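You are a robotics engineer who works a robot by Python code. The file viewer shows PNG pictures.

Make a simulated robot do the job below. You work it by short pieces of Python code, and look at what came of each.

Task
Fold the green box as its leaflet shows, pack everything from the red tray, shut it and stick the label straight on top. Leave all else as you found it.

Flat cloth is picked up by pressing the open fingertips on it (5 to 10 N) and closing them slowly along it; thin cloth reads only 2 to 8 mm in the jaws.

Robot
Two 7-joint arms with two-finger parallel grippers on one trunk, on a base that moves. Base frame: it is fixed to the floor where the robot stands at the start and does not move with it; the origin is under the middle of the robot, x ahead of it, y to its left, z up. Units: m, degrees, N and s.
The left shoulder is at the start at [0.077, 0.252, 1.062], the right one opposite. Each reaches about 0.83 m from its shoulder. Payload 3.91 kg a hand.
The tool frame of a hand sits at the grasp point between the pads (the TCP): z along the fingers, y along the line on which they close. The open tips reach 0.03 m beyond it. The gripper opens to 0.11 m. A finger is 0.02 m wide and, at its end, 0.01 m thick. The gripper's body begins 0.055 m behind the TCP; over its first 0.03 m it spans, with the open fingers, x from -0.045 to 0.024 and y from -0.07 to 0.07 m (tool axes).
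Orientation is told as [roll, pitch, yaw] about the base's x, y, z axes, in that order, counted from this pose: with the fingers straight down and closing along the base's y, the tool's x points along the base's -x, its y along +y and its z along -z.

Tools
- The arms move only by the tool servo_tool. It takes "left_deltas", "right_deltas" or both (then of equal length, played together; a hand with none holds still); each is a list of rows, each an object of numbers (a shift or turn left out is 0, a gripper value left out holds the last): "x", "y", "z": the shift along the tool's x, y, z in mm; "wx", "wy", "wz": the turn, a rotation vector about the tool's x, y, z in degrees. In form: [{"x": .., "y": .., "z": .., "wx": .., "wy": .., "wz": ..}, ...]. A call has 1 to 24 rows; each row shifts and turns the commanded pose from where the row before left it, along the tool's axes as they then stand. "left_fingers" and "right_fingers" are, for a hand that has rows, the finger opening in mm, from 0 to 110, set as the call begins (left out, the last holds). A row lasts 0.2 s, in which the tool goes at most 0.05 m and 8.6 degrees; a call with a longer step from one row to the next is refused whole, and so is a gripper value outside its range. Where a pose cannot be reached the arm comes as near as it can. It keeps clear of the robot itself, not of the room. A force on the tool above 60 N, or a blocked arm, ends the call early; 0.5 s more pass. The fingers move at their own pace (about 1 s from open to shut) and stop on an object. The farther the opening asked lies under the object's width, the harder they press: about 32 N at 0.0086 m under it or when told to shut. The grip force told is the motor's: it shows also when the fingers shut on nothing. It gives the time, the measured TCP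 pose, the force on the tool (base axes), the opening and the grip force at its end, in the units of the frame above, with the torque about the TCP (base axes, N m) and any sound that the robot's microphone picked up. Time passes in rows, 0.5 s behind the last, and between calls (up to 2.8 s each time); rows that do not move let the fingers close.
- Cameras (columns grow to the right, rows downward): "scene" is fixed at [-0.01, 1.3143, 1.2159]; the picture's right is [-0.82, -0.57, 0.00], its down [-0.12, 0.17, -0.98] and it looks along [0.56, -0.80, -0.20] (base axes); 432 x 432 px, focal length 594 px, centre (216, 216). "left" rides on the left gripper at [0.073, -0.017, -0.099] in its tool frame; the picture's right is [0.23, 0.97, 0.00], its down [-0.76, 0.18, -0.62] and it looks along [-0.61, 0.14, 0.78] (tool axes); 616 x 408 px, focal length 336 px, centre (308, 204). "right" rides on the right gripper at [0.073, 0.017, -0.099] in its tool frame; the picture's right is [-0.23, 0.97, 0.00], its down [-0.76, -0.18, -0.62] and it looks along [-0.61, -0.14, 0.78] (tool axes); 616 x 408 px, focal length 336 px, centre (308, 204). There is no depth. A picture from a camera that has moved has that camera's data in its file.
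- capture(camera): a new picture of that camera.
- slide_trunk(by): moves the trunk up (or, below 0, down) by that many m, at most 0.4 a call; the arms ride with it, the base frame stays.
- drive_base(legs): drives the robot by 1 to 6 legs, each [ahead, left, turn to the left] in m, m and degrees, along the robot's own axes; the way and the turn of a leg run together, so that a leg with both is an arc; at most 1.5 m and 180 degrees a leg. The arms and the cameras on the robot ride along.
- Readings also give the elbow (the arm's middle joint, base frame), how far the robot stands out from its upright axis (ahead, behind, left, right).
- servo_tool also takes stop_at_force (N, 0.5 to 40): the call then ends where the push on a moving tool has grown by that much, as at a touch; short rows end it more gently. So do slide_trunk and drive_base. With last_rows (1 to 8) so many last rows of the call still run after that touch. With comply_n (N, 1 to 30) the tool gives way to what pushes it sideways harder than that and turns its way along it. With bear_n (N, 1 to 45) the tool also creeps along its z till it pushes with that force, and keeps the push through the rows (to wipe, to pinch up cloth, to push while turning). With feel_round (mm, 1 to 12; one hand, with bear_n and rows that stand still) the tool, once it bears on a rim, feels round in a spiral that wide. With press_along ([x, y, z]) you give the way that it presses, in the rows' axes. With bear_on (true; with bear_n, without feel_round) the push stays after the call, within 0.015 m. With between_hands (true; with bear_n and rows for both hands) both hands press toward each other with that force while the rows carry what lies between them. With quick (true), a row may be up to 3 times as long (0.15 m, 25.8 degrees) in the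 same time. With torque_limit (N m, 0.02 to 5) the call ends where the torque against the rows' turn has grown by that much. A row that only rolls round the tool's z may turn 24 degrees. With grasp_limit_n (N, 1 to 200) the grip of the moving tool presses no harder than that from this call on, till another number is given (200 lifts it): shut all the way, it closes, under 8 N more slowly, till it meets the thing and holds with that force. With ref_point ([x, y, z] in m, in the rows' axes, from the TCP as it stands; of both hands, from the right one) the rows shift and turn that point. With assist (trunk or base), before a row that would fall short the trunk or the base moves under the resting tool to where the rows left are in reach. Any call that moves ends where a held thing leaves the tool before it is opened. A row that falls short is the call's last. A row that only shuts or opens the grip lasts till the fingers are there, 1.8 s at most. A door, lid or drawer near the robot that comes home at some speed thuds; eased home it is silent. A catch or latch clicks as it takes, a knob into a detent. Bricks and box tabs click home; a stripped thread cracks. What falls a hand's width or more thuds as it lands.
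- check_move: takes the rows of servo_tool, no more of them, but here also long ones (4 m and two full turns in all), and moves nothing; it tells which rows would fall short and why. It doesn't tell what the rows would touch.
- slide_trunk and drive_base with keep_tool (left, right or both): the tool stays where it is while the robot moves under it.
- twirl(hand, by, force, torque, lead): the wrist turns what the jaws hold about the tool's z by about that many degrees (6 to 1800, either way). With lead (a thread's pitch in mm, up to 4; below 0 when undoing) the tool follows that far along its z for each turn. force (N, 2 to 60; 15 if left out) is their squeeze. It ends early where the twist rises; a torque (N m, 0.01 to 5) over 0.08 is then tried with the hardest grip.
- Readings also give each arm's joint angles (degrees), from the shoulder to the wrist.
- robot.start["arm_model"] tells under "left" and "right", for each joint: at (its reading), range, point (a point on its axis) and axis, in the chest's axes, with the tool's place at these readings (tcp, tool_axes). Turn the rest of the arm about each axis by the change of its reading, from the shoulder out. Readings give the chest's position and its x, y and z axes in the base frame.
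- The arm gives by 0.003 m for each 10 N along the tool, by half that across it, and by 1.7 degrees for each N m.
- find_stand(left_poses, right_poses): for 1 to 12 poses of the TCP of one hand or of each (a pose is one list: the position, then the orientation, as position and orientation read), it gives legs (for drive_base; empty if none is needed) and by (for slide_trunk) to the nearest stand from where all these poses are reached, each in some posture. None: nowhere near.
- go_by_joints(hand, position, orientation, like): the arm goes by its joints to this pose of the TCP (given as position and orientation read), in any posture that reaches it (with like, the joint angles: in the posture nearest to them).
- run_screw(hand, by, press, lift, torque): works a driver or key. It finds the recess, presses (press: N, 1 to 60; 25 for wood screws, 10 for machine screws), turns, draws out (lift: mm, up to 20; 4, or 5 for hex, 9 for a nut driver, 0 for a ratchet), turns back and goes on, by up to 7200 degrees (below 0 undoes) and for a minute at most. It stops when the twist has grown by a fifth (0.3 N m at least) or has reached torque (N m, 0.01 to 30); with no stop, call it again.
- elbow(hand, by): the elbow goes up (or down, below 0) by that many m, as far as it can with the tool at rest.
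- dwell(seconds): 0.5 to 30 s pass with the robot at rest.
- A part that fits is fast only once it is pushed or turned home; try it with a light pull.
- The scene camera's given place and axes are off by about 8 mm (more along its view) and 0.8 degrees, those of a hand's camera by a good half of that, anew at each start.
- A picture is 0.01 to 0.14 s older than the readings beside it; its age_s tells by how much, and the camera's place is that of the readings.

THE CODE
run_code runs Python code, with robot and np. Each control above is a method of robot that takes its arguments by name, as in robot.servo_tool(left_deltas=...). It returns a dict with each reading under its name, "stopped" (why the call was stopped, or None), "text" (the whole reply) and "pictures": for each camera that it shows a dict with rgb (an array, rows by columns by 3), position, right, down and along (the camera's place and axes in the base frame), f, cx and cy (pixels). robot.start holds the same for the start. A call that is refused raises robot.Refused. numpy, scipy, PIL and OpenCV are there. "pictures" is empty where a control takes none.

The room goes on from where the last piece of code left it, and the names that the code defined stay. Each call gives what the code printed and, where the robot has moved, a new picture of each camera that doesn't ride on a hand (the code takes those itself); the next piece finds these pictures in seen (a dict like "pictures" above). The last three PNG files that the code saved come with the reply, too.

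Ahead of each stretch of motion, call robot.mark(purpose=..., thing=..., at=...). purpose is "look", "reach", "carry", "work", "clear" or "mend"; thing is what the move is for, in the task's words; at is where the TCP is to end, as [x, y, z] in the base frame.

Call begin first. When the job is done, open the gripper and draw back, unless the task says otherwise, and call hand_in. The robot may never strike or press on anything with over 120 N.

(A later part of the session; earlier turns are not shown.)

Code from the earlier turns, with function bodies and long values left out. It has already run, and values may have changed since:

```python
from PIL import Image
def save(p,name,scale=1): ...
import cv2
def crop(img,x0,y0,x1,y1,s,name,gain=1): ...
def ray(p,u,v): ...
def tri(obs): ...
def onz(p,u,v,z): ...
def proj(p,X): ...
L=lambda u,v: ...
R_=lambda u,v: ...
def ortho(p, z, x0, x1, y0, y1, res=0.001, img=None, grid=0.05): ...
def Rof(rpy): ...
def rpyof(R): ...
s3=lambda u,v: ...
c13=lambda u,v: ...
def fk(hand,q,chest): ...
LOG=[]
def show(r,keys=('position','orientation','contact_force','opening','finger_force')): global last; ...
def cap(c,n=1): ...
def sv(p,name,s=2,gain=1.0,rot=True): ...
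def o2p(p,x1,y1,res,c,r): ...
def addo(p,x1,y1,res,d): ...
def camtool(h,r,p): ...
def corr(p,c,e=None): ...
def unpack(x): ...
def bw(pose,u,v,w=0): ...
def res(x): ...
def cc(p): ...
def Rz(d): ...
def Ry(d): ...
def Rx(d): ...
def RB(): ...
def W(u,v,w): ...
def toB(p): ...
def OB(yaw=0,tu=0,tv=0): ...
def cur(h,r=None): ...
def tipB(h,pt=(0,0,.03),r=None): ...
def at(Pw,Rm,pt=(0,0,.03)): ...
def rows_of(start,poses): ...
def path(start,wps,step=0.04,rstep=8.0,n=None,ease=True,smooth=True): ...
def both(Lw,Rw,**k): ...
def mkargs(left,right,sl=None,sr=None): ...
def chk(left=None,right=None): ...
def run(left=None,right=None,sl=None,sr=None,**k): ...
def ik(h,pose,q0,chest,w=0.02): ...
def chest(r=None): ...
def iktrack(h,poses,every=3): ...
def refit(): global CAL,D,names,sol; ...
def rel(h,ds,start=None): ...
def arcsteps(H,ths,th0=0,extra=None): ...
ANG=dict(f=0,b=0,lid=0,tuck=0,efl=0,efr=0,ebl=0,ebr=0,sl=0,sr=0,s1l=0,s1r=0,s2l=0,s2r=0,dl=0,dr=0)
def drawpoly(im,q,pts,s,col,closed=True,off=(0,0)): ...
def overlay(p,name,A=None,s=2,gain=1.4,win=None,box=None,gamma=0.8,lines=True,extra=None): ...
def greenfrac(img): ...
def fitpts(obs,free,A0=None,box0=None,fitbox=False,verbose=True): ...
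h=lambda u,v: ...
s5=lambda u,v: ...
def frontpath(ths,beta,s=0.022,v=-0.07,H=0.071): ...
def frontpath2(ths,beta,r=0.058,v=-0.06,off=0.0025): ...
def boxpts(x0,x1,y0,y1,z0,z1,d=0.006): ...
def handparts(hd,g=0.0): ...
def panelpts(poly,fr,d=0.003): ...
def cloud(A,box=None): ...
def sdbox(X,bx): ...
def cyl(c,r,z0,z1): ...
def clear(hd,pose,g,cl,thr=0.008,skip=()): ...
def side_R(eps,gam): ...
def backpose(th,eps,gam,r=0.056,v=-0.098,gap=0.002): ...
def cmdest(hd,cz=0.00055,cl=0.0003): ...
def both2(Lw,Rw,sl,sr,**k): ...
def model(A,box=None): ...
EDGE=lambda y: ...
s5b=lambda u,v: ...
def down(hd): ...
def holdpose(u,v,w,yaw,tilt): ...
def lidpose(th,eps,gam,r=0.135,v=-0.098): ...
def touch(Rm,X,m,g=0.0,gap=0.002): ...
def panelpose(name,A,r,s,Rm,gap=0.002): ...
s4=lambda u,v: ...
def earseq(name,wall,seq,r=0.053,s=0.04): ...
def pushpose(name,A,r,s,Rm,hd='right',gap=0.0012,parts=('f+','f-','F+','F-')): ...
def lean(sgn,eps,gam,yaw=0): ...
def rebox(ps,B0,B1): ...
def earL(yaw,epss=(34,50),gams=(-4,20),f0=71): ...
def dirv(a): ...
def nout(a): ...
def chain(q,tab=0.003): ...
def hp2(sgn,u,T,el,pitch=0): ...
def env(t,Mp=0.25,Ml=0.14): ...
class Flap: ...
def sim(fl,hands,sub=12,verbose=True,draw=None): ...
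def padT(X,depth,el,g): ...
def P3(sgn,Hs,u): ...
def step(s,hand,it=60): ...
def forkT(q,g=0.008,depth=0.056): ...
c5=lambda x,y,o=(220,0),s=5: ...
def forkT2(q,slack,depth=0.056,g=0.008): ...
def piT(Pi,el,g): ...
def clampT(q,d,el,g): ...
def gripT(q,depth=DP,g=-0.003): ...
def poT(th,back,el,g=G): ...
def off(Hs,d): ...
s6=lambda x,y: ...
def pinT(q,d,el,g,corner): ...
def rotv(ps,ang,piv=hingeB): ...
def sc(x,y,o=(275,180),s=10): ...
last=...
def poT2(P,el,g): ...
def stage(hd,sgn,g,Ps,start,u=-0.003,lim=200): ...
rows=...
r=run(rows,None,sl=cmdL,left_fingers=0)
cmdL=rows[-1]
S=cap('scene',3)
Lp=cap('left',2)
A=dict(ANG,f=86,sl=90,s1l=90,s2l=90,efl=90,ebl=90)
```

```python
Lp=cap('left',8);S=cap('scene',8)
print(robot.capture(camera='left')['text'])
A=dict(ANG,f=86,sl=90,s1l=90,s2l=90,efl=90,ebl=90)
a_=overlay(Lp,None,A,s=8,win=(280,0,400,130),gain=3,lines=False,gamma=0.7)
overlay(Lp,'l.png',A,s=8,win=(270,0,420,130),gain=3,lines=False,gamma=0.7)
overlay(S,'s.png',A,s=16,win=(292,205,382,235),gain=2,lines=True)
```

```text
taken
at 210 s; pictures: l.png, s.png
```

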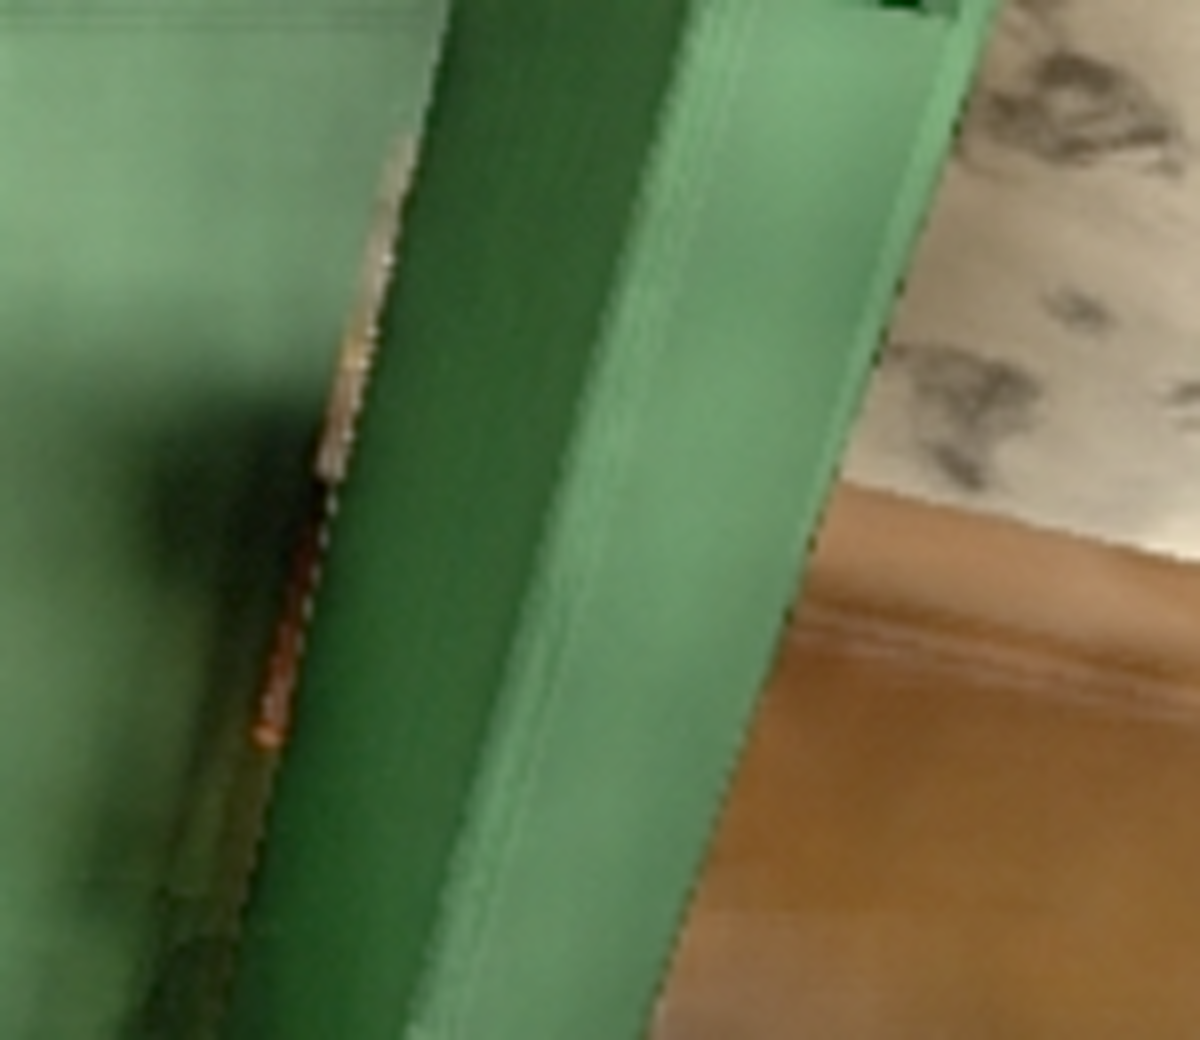

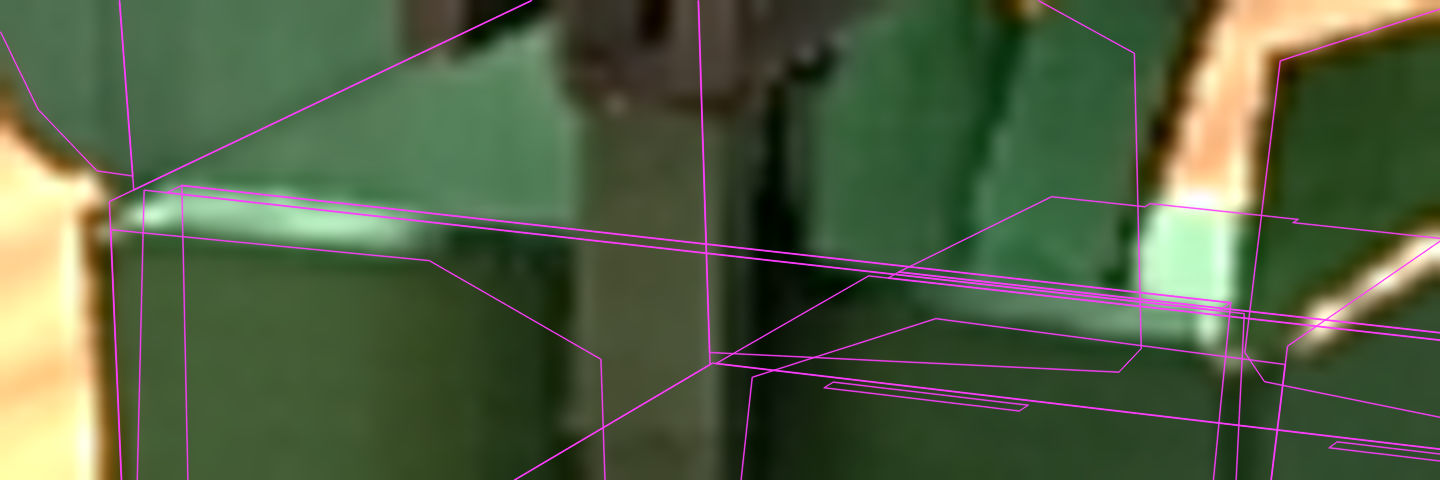

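```python
robot.mark(purpose='work',thing='press the left inner wall of the green box down till its tabs click',at=[float(x) for x in at(W(-0.003,0.12,0.006),OB(0))[0]])
r=robot.servo_tool(left_deltas=[{'y':1.5},{'y':1.5}]+[{'x':0}]*4,bear_n=44,grasp_limit_n=12);show(r);print(tipB('left'),r['left_ft_torque'])
S=cap('scene',6);Lp=cap('left',6)
overlay(Lp,'l.png',A,s=8,win=(270,0,420,130),gain=3,lines=False,gamma=0.7)
overlay(S,'s.png',A,s=16,win=(292,205,382,235),gain=2,lines=True)
```

```text
t 211.6 stopped None
  left [0.4982, 0.1511, 0.8829] [0.1, -0.2, 4.3] [-3.3, 6.0, 32.9] 0.0089 12.8 q [124.5, 24.8, -120.3, 113.4, -90.6, 62.7, -89.5] elb [0.4508, 0.4239, 1.2138]
  right [0.5384, -0.0822, 0.8842] [-0.1, -14.2, 4.2] [0.5, -2.2, 24.7] 0.003 10.9 q [105.9, 37.5, -99.9, 117.2, -116.1, 77.2, -100.4] elb [0.419, -0.3795, 1.126]
   ["left joints allow a turn about the tool's z of: [80.0, -260.0]", 'stops so far: 1, the hardest at 104 N']
[-0.0029  0.1193  0.0032] [0.18, 0.13, -0.14]
at 212 s; pictures: scene, l.png, s.png
```

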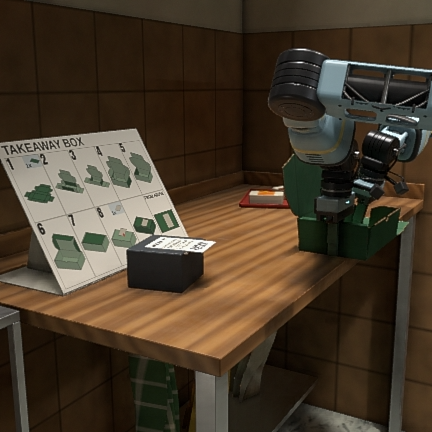

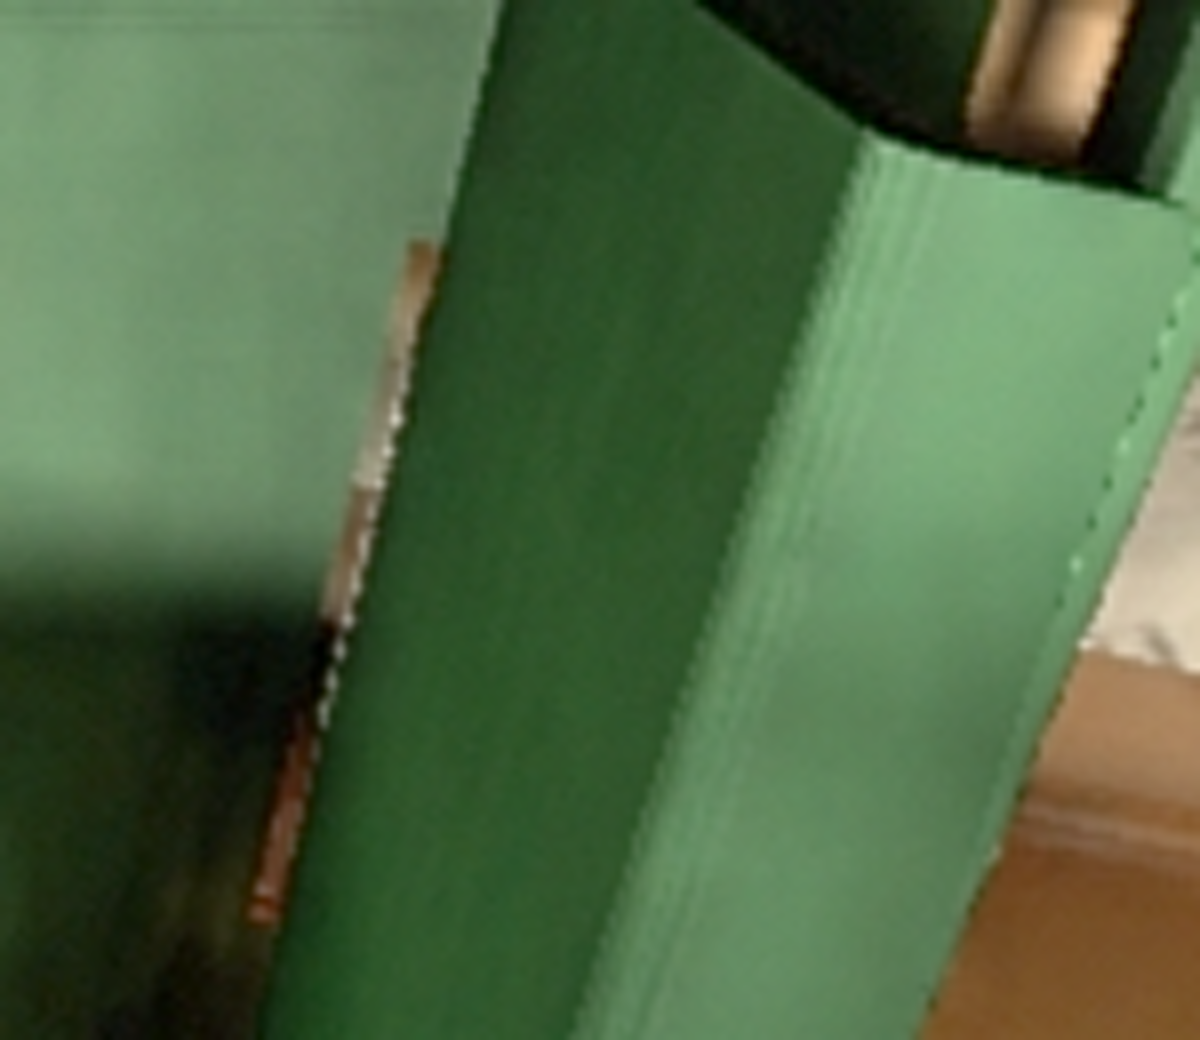

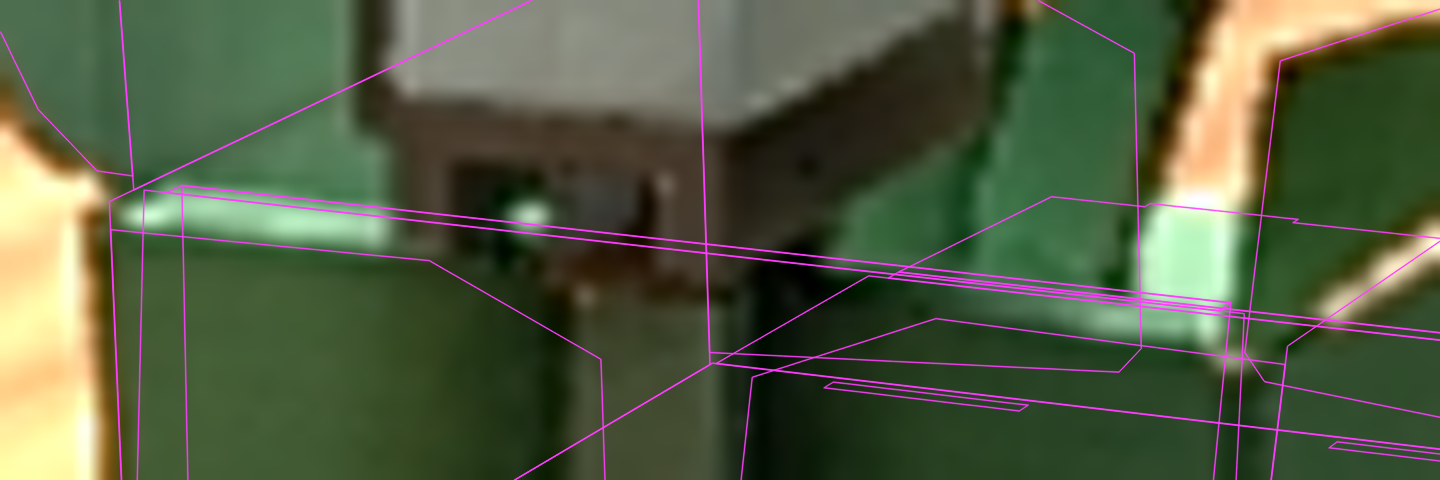

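```python
Ss=[p for p in LOG if p['cam']=='scene'][-10:]
tiles=[]
for p in Ss:
    im=p['rgb'][208:228,298:316];im=cv2.resize(np.clip(im*1.6,0,255).astype(np.uint8),None,fx=16,fy=16,interpolation=cv2.INTER_NEAREST);tiles.append(im)
    print(np.round(p['rgb'][213:224,305:309,1].mean(1)))
Image.fromarray(np.vstack([np.hstack(tiles[:5]),np.hstack(tiles[5:])])).save('m.png')
overlay(Lp,'l.png',A,gain=2.5,lines=False)
print(r['text'])
```

```text
[41. 41. 45. 71. 89. 79. 71. 56. 34. 34. 36.]
[110. 114. 111.  99.  87.  84.  74.  38.  35.  36.  37.]
[ 44.  90. 125. 119.  83.  77.  72.  54.  34.  34.  35.]
[ 40.  76. 133. 117.  82.  78.  74.  41.  33.  35.  36.]
[40. 40. 47. 82. 76. 69. 58. 37. 36. 36. 38.]
[44. 45. 50. 85. 78. 71. 68. 37. 34. 36. 37.]
[43. 45. 48. 62. 93. 90. 66. 35. 34. 35. 36.]
[45. 46. 48. 53. 94. 94. 68. 36. 34. 36. 38.]
[45. 46. 48. 52. 94. 94. 69. 36. 35. 36. 38.]
[43. 46. 47. 51. 93. 97. 71. 35. 34. 35. 36.]
time: 211.6
left_position: [0.4982, 0.1511, 0.8829]
left_orientation: [0.1, -0.2, 4.3]
left_contact_force: [-3.3, 6.0, 32.9]
left_mean force: [-0.49, 3.93, 20.71]
left_ft_torque: [0.18, 0.13, -0.14]
left_opening: 0.0089
left_finger_force: 12.8
left_joint angles: [124.5, 24.8, -120.3, 113.4, -90.6, 62.7, -89.5]
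left_elbow: [0.4508, 0.4239, 1.2138]
right_position: [0.5384, -0.0822, 0.8842]
right_orientation: [-0.1, -14.2, 4.2]
right_contact_force: [0.5, -2.2, 24.7]
right_mean force: [-0.72, -1.35, 25.04]
right_still pressing with: 26
right_ft_torque: [0.02, -0.01, 0.02]
right_opening: 0.003
right_finger_force: 10.9
right_joint angles: [105.9, 37.5, -99.9, 117.2, -116.1, 77.2, -100.4]
right_elbow: [0.419, -0.3795, 1.126]
left joints allow a turn about the tool's z of: [80.0, -260.0]
trunk travel left (down, up): [-0.431, 0.083]
robot x, y, heading: [0.0878, 0.0523, -0.5]
stands out: [0.482, 0.28, 0.441, 0.498]
chest position: [0.1203, 0.0546, 1.1774]
chest axes: [[0.9182, -0.0048, -0.3962], [0.005, 1.0, -0.0004], [0.3961, -0.0016, 0.9182]]
stops so far: 1, the hardest at 104 N
at 212 s; pictures: m.png, l.png
```

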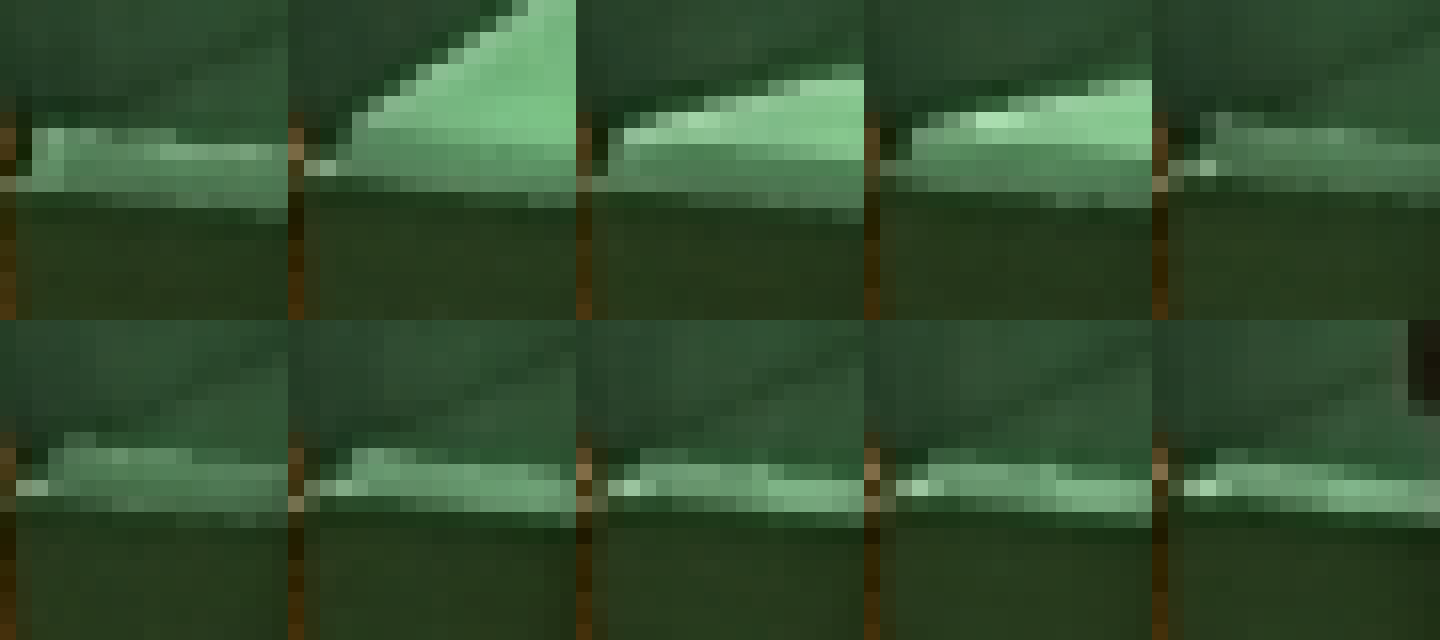

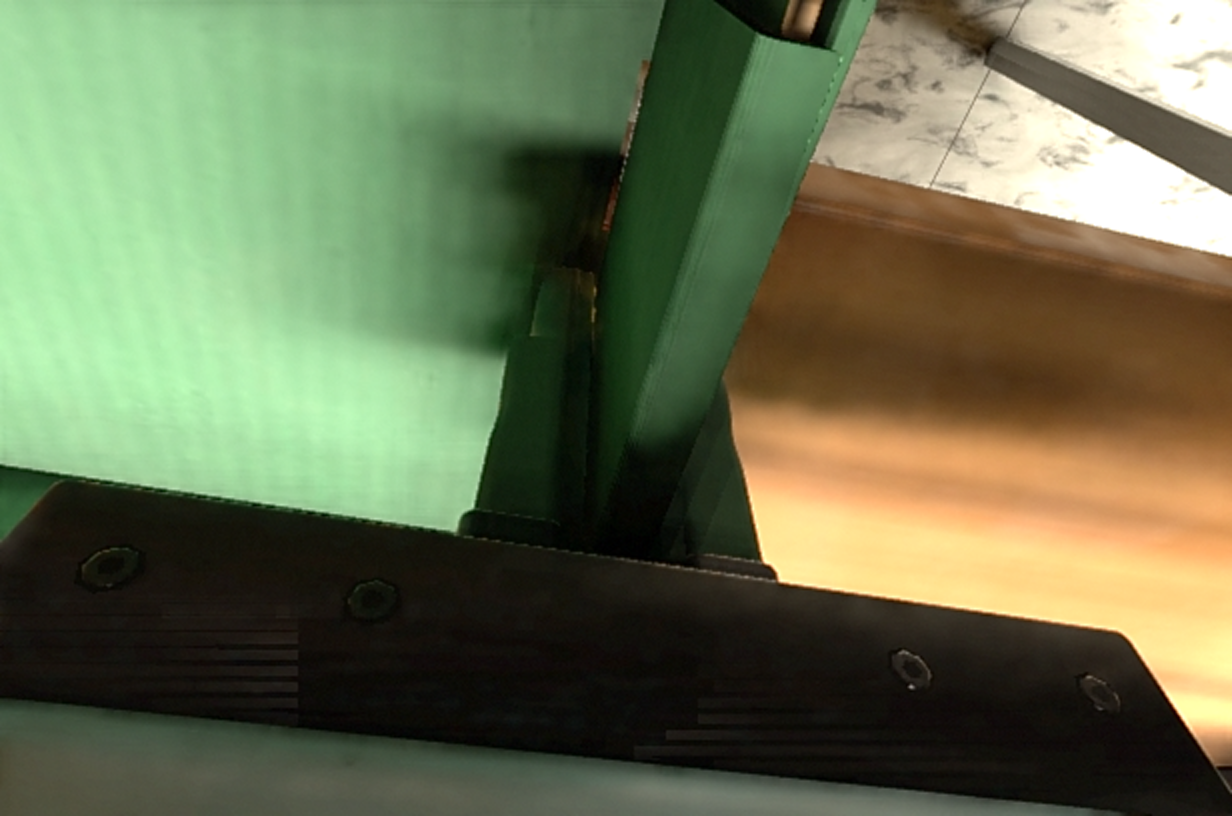

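```python
p,Rm=cur('left');F=np.array(last['left_contact_force'])
s0=(p-F*[0.0003,0.0003,0.0005],Rm)
piv=p+Rm@[0.0103,0,0.03]
def pit(d,dz=0.0):
    q,Q=rotv((p,Rm),-d,piv);return (q+(s0[0]-p)*[0,0,1]+[0,0,dz],Q)
rows=[pit(d) for d in (4,10,16,20,23,25,27)]
print(robot.check_move(**mkargs(rows,None,sl=s0))['text'][:200])
robot.mark(purpose='work',thing='press the top of the left inner wall of the green box down till its tabs click',at=[float(x) for x in rotv((p,Rm),-25,piv)[0]])
r=run(rows,None,sl=s0,grasp_limit_n=6);cmdL=rows[-1];print(r['left_ft_torque'],tipB('right'))
S=cap('scene',6);Lp=cap('left',3)
overlay(Lp,'l.png',A,gain=2.5,lines=False)
overlay(S,'s.png',A,s=10,win=(275,180,410,265),gain=2,lines=False);print(np.round(S['rgb'][213:224,305:309,1].mean(1)))
```

```text
every row is in reach
t 213.5 stopped None
  left [0.4848, 0.1498, 0.8844] [-0.4, -24.5, 4.5] [12.0, 4.2, 35.9] 0.0095 7.9 q [125.5, 21.2, -125.7, 128.8, -125.4, 69.7, -57.3] elb [0.4572, 0.4013, 1.2215]
  right [0.5383, -0.0822, 0.8845] [-0.2, -14.5, 4.3] [-3.6, -1.4, 26.1] 0.003 10.7 q [105.6, 37.5, -100.1, 117.4, -116.8, 77.0, -100.0] elb [0.4188, -0.3788, 1.1264]
   ["left joints allow a turn about the tool's z of: [140.0, -280.0]", 'stops so far: 1, the hardest at 104 N']
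   left err mm [ 1.3 -0.3 16.6] deg [-0.6  2.7 -0. ] tipB [-0.004   0.1188  0.0074] F_B [12.3  3.3 35.9]
[0.16, 2.06, 0.09] [ 0.0275 -0.1165  0.0058]
[41. 43. 44. 49. 93. 95. 57. 35. 36. 37. 38.]
at 214 s; pictures: scene, l.png, s.png
```

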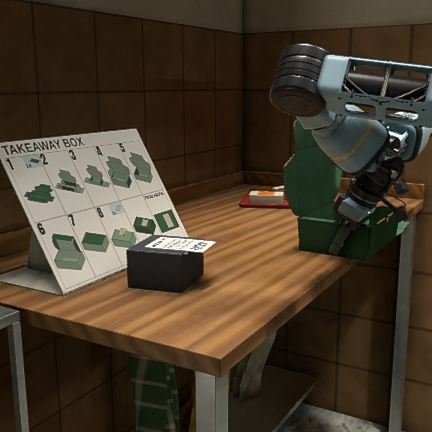

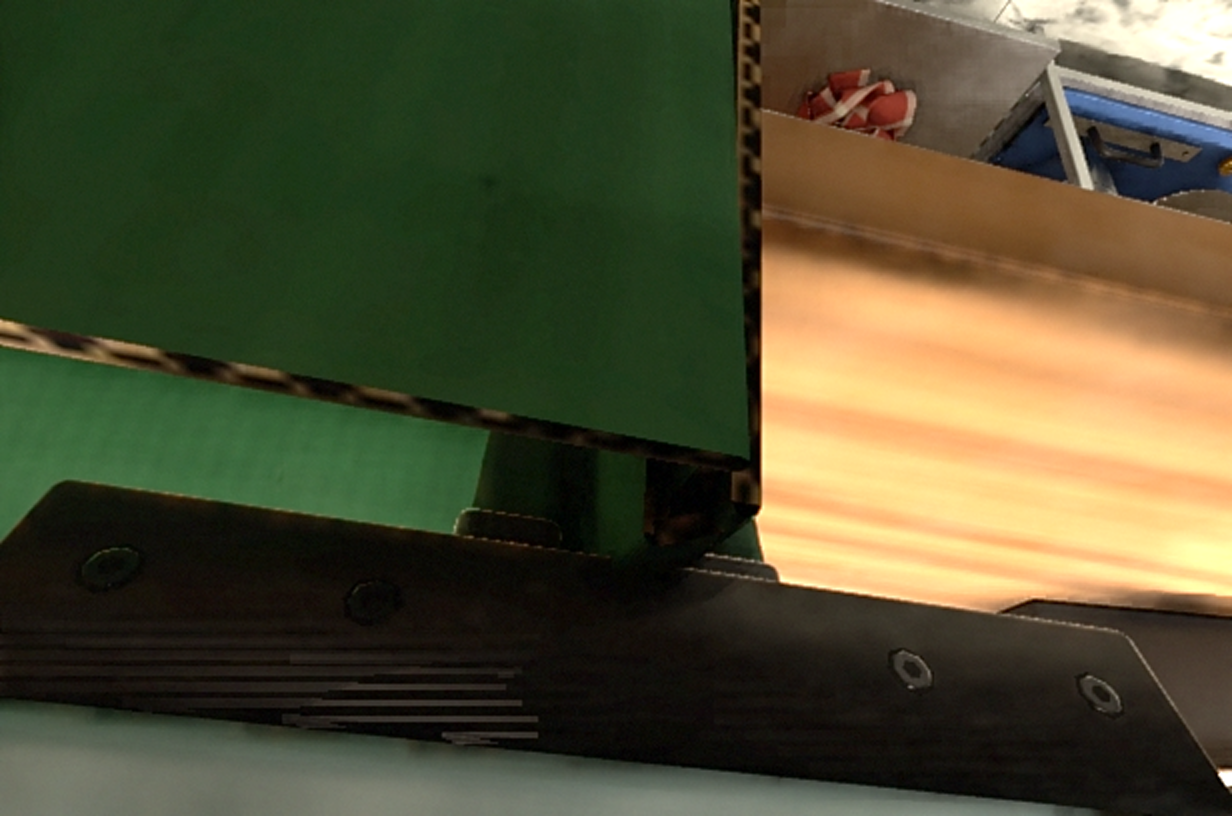

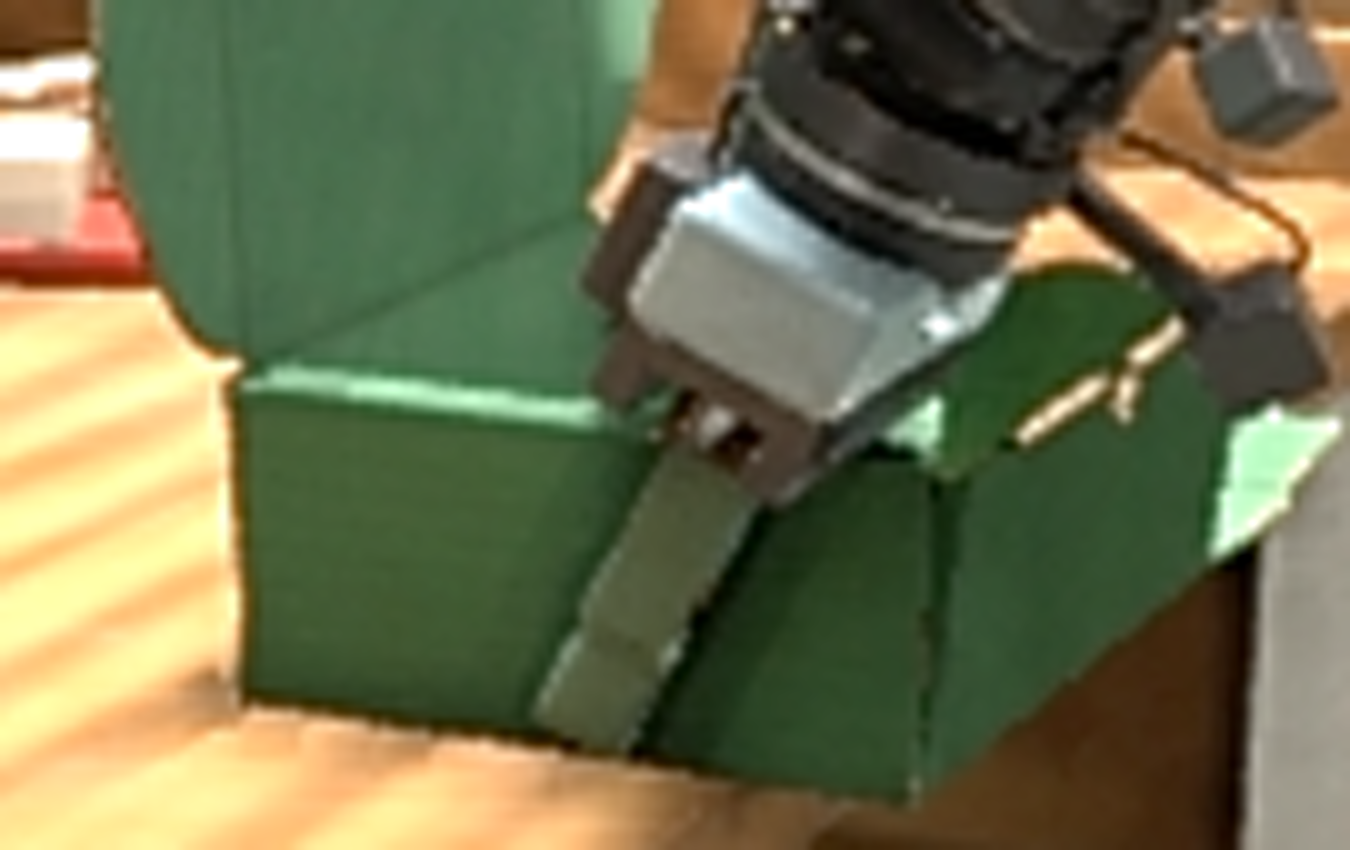

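```python
Lp=cap('left',12)
overlay(Lp,'l.png',A,s=10,win=(290,195,410,305),gain=6,lines=False,gamma=0.75)
print(toB(cc(Lp)['position']))
q=cc(Lp)
def onu(px,u,q=None):
    q=q or cc(Lp);d=np.array(q['along'])+np.array(q['right'])*(px[0]-q['cx'])/q['f']+np.array(q['down'])*(px[1]-q['cy'])/q['f']
    o=toB(q['position']);d=RB().T@d;return o+d*(u-o[0])/d[0]
for px in [(380,252),(366,250),(322,268),(330,272),(375,233)]: print(px,onu(px,-0.074),onu(px,-0.0774))
```

```text
[-0.1234  0.1021  0.0928]
(380, 252) [-0.074   0.1229  0.073 ] [-0.0774  0.1215  0.0744]
(366, 250) [-0.074   0.1205  0.0731] [-0.0774  0.1192  0.0745]
(322, 268) [-0.074   0.1134  0.0773] [-0.0774  0.1126  0.0783]
(330, 272) [-0.074   0.1147  0.0777] [-0.0774  0.1138  0.0787]
(375, 233) [-0.074   0.1221  0.0698] [-0.0774  0.1207  0.0714]
at 214 s; pictures: l.png
```

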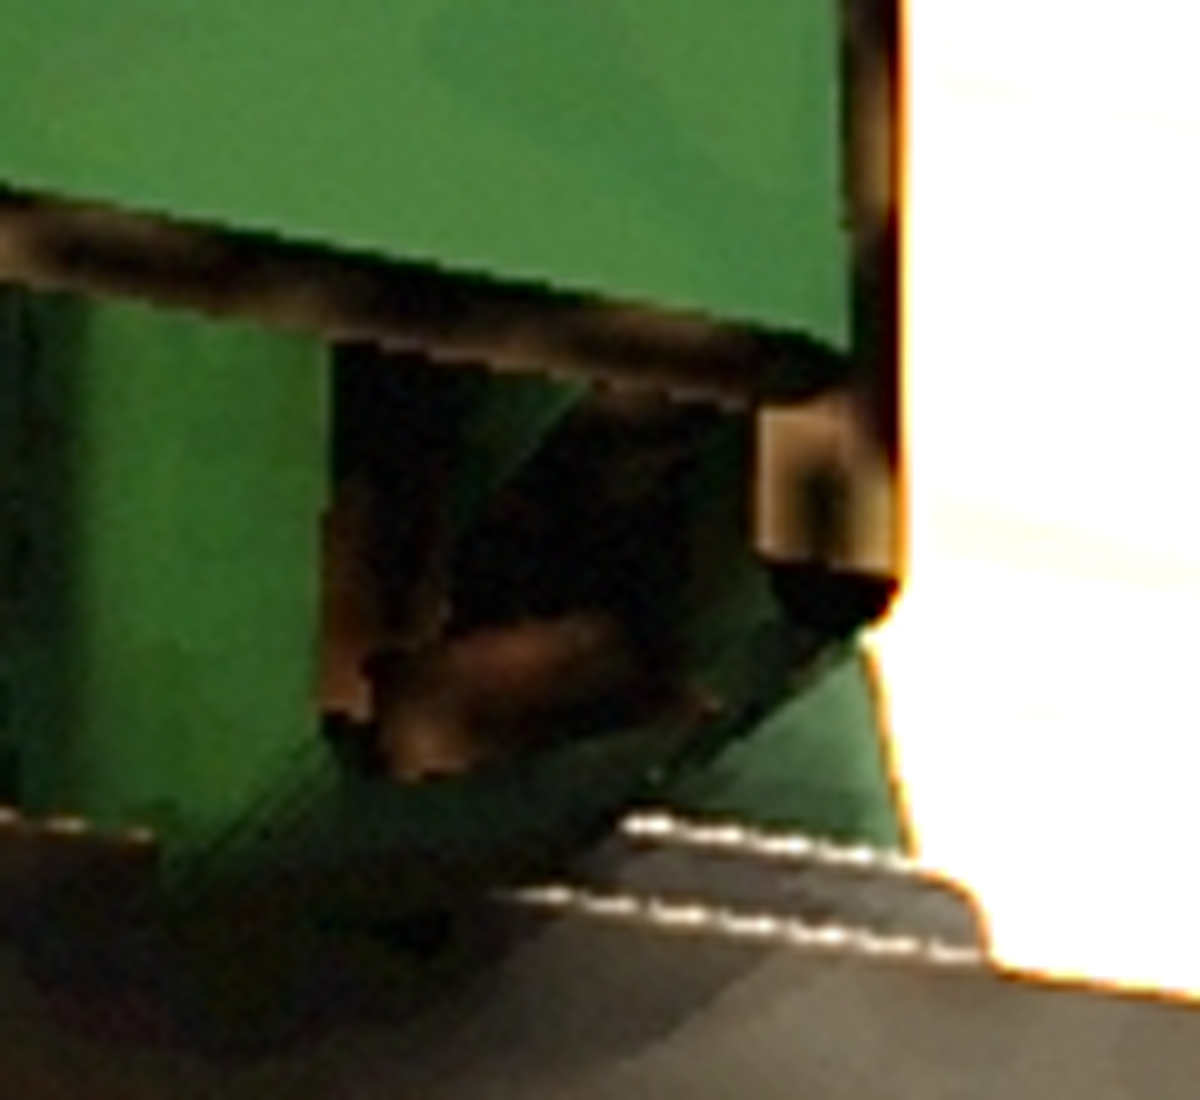

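```python
p,Rm=cur('left');palm=p+Rm@[0.024,0,-0.055];print(toB(palm))
def pit2(d,du,dz):
    q,Q=rotv(cmdL,-d,palm-[0,0,0.016]);return (q+RB()@[du,0,dz],Q)
rows=[pit2(2,0.002,0),pit2(4,0.0035,-0.001),pit2(5,0.0035,-0.003),pit2(5,0.0035,-0.005)]
rows+=[rows[-1]]*2
r=run(rows,None,sl=cmdL,grasp_limit_n=15);cmdL=rows[-1];print(r['left_ft_torque'],tipB('right'))
S=cap('scene',6);Lp=cap('left',10)
overlay(Lp,'l.png',A,s=8,win=(280,180,410,310),gain=6,lines=False,gamma=0.75)
overlay(S,'s.png',A,s=10,win=(275,180,410,265),gain=2,lines=False);print(np.round(S['rgb'][213:224,305:309,1].mean(1)))
```

```text
[-0.0611  0.1191  0.0748]
t 214.8 stopped None
  left [0.486, 0.1509, 0.8858] [-0.3, -28.1, 4.4] [0.6, 3.4, 45.1] 0.009 15.3 q [124.9, 20.3, -126.3, 129.8, -129.6, 72.4, -54.3] elb [0.4624, 0.3983, 1.2169]
  right [0.5368, -0.0819, 0.8861] [-0.1, -15.1, 4.0] [1.5, -1.6, 27.3] 0.003 10.8 q [105.6, 37.5, -100.2, 117.7, -117.4, 77.1, -99.4] elb [0.4149, -0.377, 1.1271]
   ["left joints allow a turn about the tool's z of: [140.0, -270.0]", 'stops so far: 1, the hardest at 104 N']
   left err mm [-4.3  0.7 19.1] deg [-0.6  4.1 -0.1] tipB [-0.001   0.1198  0.0096] F_B [ 0.8  3.3 45.1]
[0.18, 2.68, 0.07] [ 0.0263 -0.1161  0.0074]
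[37. 40. 40. 48. 91. 79. 39. 34. 36. 38. 38.]
at 216 s; pictures: scene, l.png, s.png
```

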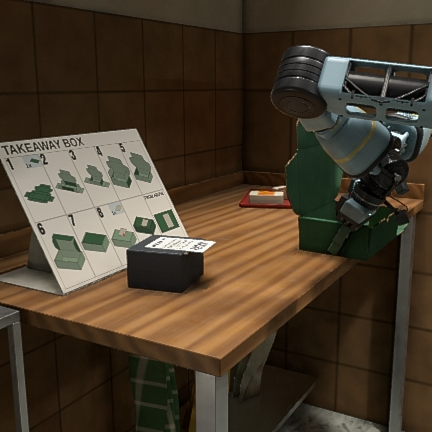

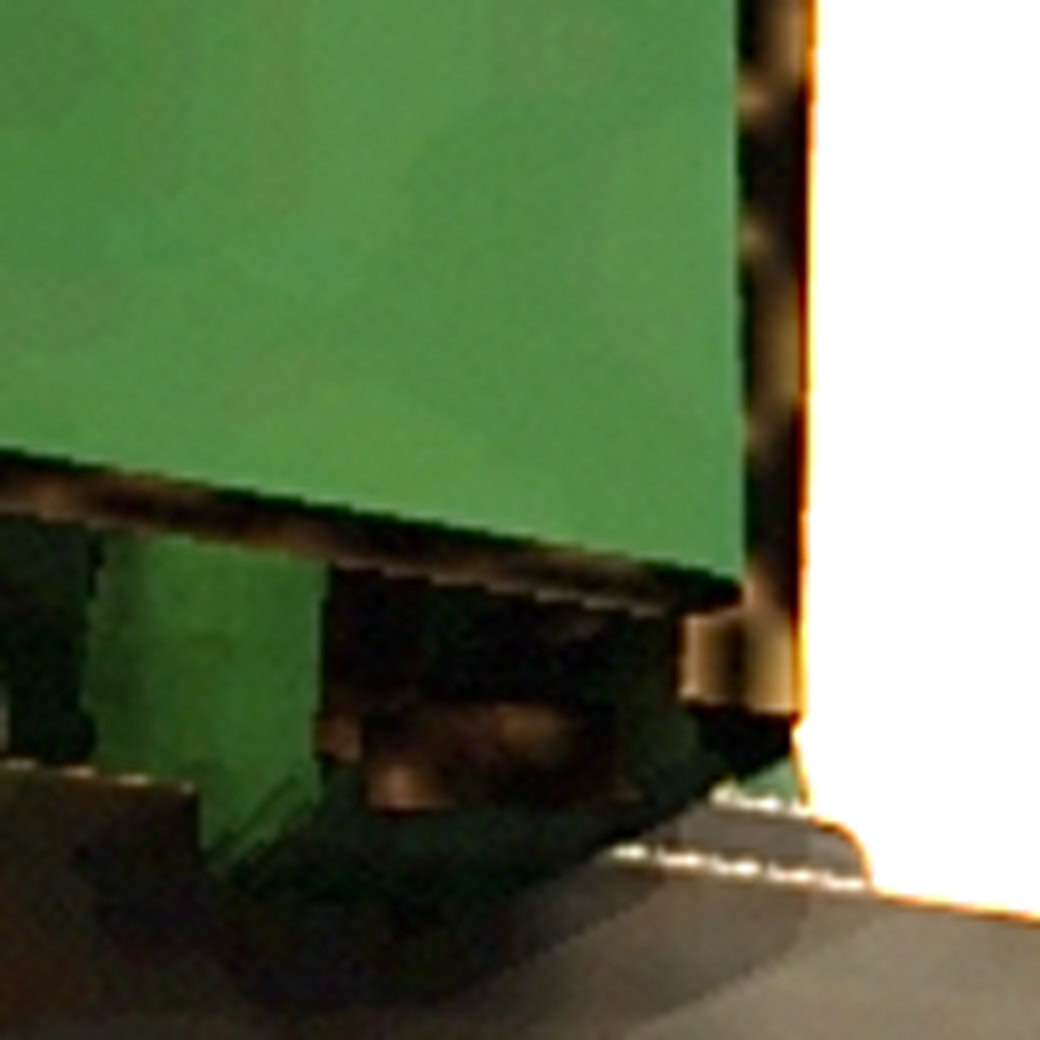

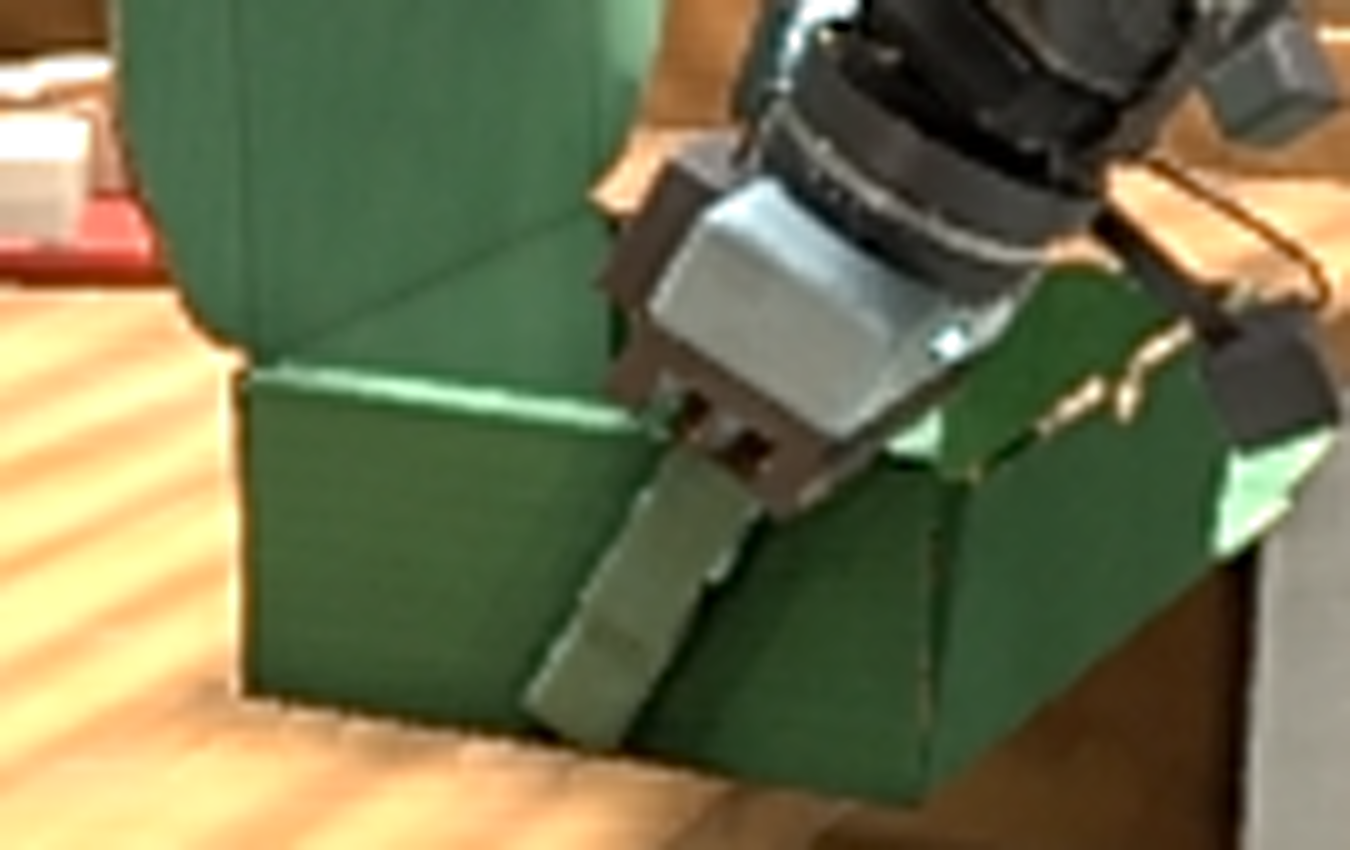

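```python
print([k for k in r])
r=robot.dwell(seconds=2);show(r);print(r['text']);print(tipB('left'),tipB('right'))
Lp=cap('left',10)
overlay(Lp,'l.png',A,s=12,win=(305,225,395,300),gain=9,lines=False,gamma=0.75)
```

```text
['stopped', 'text', 'time', 'left_position', 'left_orientation', 'left_contact_force', 'left_mean force', 'left_ft_torque', 'left_opening', 'left_finger_force', 'left_joint angles', 'left_elbow', 'right_position', 'right_orientation', 'right_contact_force', 'right_mean force', 'right_still pressing with', 'right_ft_torque', 'right_opening', 'right_finger_force', 'right_joint angles', 'right_elbow', "left joints allow a turn about the tool's z of", 'trunk travel left (down, up)', 'robot x, y, heading', 'stands out', 'chest position', 'chest axes', 'stops so far', 'pictures']
t 217.9 stopped None
  left [0.486, 0.151, 0.8857] [-0.5, -28.3, 4.6] [0.9, 4.0, 43.0] 0.009 15.5 q [124.9, 20.4, -126.4, 130.0, -130.0, 72.5, -54.1] elb [0.4624, 0.3983, 1.2169]
  right [0.5368, -0.0819, 0.8861] [-0.1, -15.0, 4.0] [0.9, -2.4, 26.9] 0.0031 11.6 q [105.6, 37.5, -100.1, 117.6, -117.3, 77.1, -99.5] elb [0.4198, -0.3799, 1.1286]
   ['stops so far: 1, the hardest at 104 N']
time: 217.9
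left_position: [0.486, 0.151, 0.8857]
left_orientation: [-0.5, -28.3, 4.6]
left_contact_force: [0.9, 4.0, 43.0]
left_mean force: [1.05, 3.43, 43.39]
left_ft_torque: [0.03, 2.58, 0.04]
left_opening: 0.009
left_finger_force: 15.5
left_joint angles: [124.9, 20.4, -126.4, 130.0, -130.0, 72.5, -54.1]
left_elbow: [0.4624, 0.3983, 1.2169]
right_position: [0.5368, -0.0819, 0.8861]
right_orientation: [-0.1, -15.0, 4.0]
right_contact_force: [0.9, -2.4, 26.9]
right_mean force: [1.43, -1.62, 26.51]
right_still pressing with: 26
right_ft_torque: [0.07, -0.27, 0.1]
right_opening: 0.0031
right_finger_force: 11.6
right_joint angles: [105.6, 37.5, -100.1, 117.6, -117.3, 77.1, -99.5]
right_elbow: [0.4198, -0.3799, 1.1286]
trunk travel left (down, up): [-0.431, 0.083]
robot x, y, heading: [0.0878, 0.0523, -0.5]
stands out: [0.481, 0.28, 0.419, 0.498]
chest position: [0.1186, 0.0542, 1.1785]
chest axes: [[0.9198, -0.0048, -0.3924], [0.0052, 1.0, -0.0001], [0.3924, -0.0019, 0.9198]]
stops so far: 1, the hardest at 104 N
[-0.0009  0.1199  0.0096] [ 0.0262 -0.1161  0.0074]
at 218 s; pictures: scene, l.png
```

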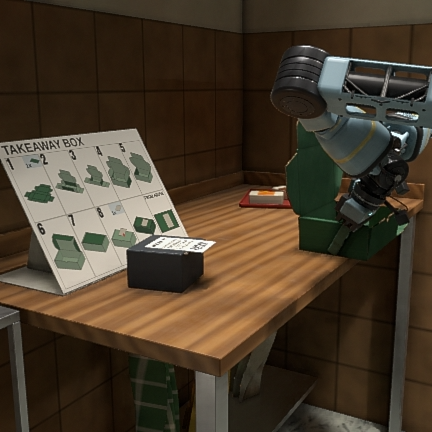

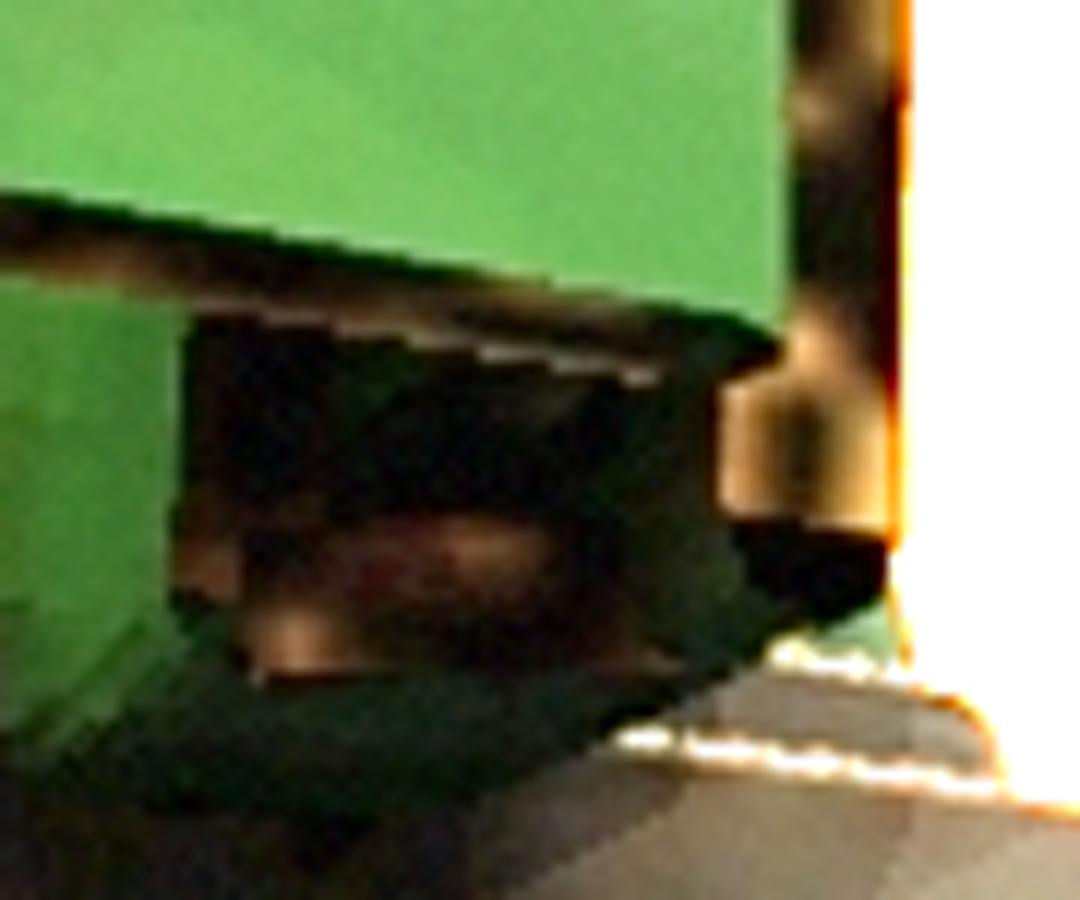

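```python
ims=[]
for i in range(2):
    r=robot.dwell(seconds=10);show(r);print(tipB('left'),tipB('right'))
    Lp=cap('left',10);ims.append(overlay(Lp,None,A,s=9,win=(305,225,395,300),gain=9,lines=False,gamma=0.75))
Image.fromarray(np.hstack(ims)).save('l.png')
S=cap('scene',6);overlay(S,'s.png',A,s=10,win=(275,180,410,265),gain=2,lines=False)
```

```text
t 227.9 stopped None
  left [0.4858, 0.1509, 0.8856] [-0.5, -28.3, 4.6] [1.1, 3.3, 42.6] 0.009 16.1 q [124.9, 20.3, -126.4, 129.9, -130.0, 72.5, -54.0] elb [0.4624, 0.3983, 1.2169]
  right [0.5367, -0.0819, 0.886] [-0.1, -14.8, 4.0] [-0.6, -1.5, 26.0] 0.0031 11.2 q [105.6, 37.4, -100.1, 117.5, -117.0, 77.1, -99.7] elb [0.4198, -0.3799, 1.1286]
   ['stops so far: 1, the hardest at 104 N']
[-0.0011  0.1198  0.0095] [ 0.026  -0.116   0.0073]
t 237.9 stopped None
  left [0.4856, 0.1508, 0.8856] [-0.5, -28.3, 4.6] [0.2, 1.8, 42.1] 0.009 15.7 q [124.8, 20.3, -126.4, 130.0, -130.0, 72.5, -54.0] elb [0.4624, 0.3983, 1.2169]
  right [0.5367, -0.082, 0.8859] [-0.2, -14.8, 4.0] [-1.3, -1.9, 26.8] 0.0031 10.6 q [105.6, 37.4, -100.1, 117.4, -117.0, 77.1, -99.8] elb [0.4198, -0.3799, 1.1286]
   ['stops so far: 1, the hardest at 104 N']
[-0.0013  0.1197  0.0095] [ 0.026  -0.1162  0.0072]
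at 238 s; pictures: scene, l.png, s.png
```

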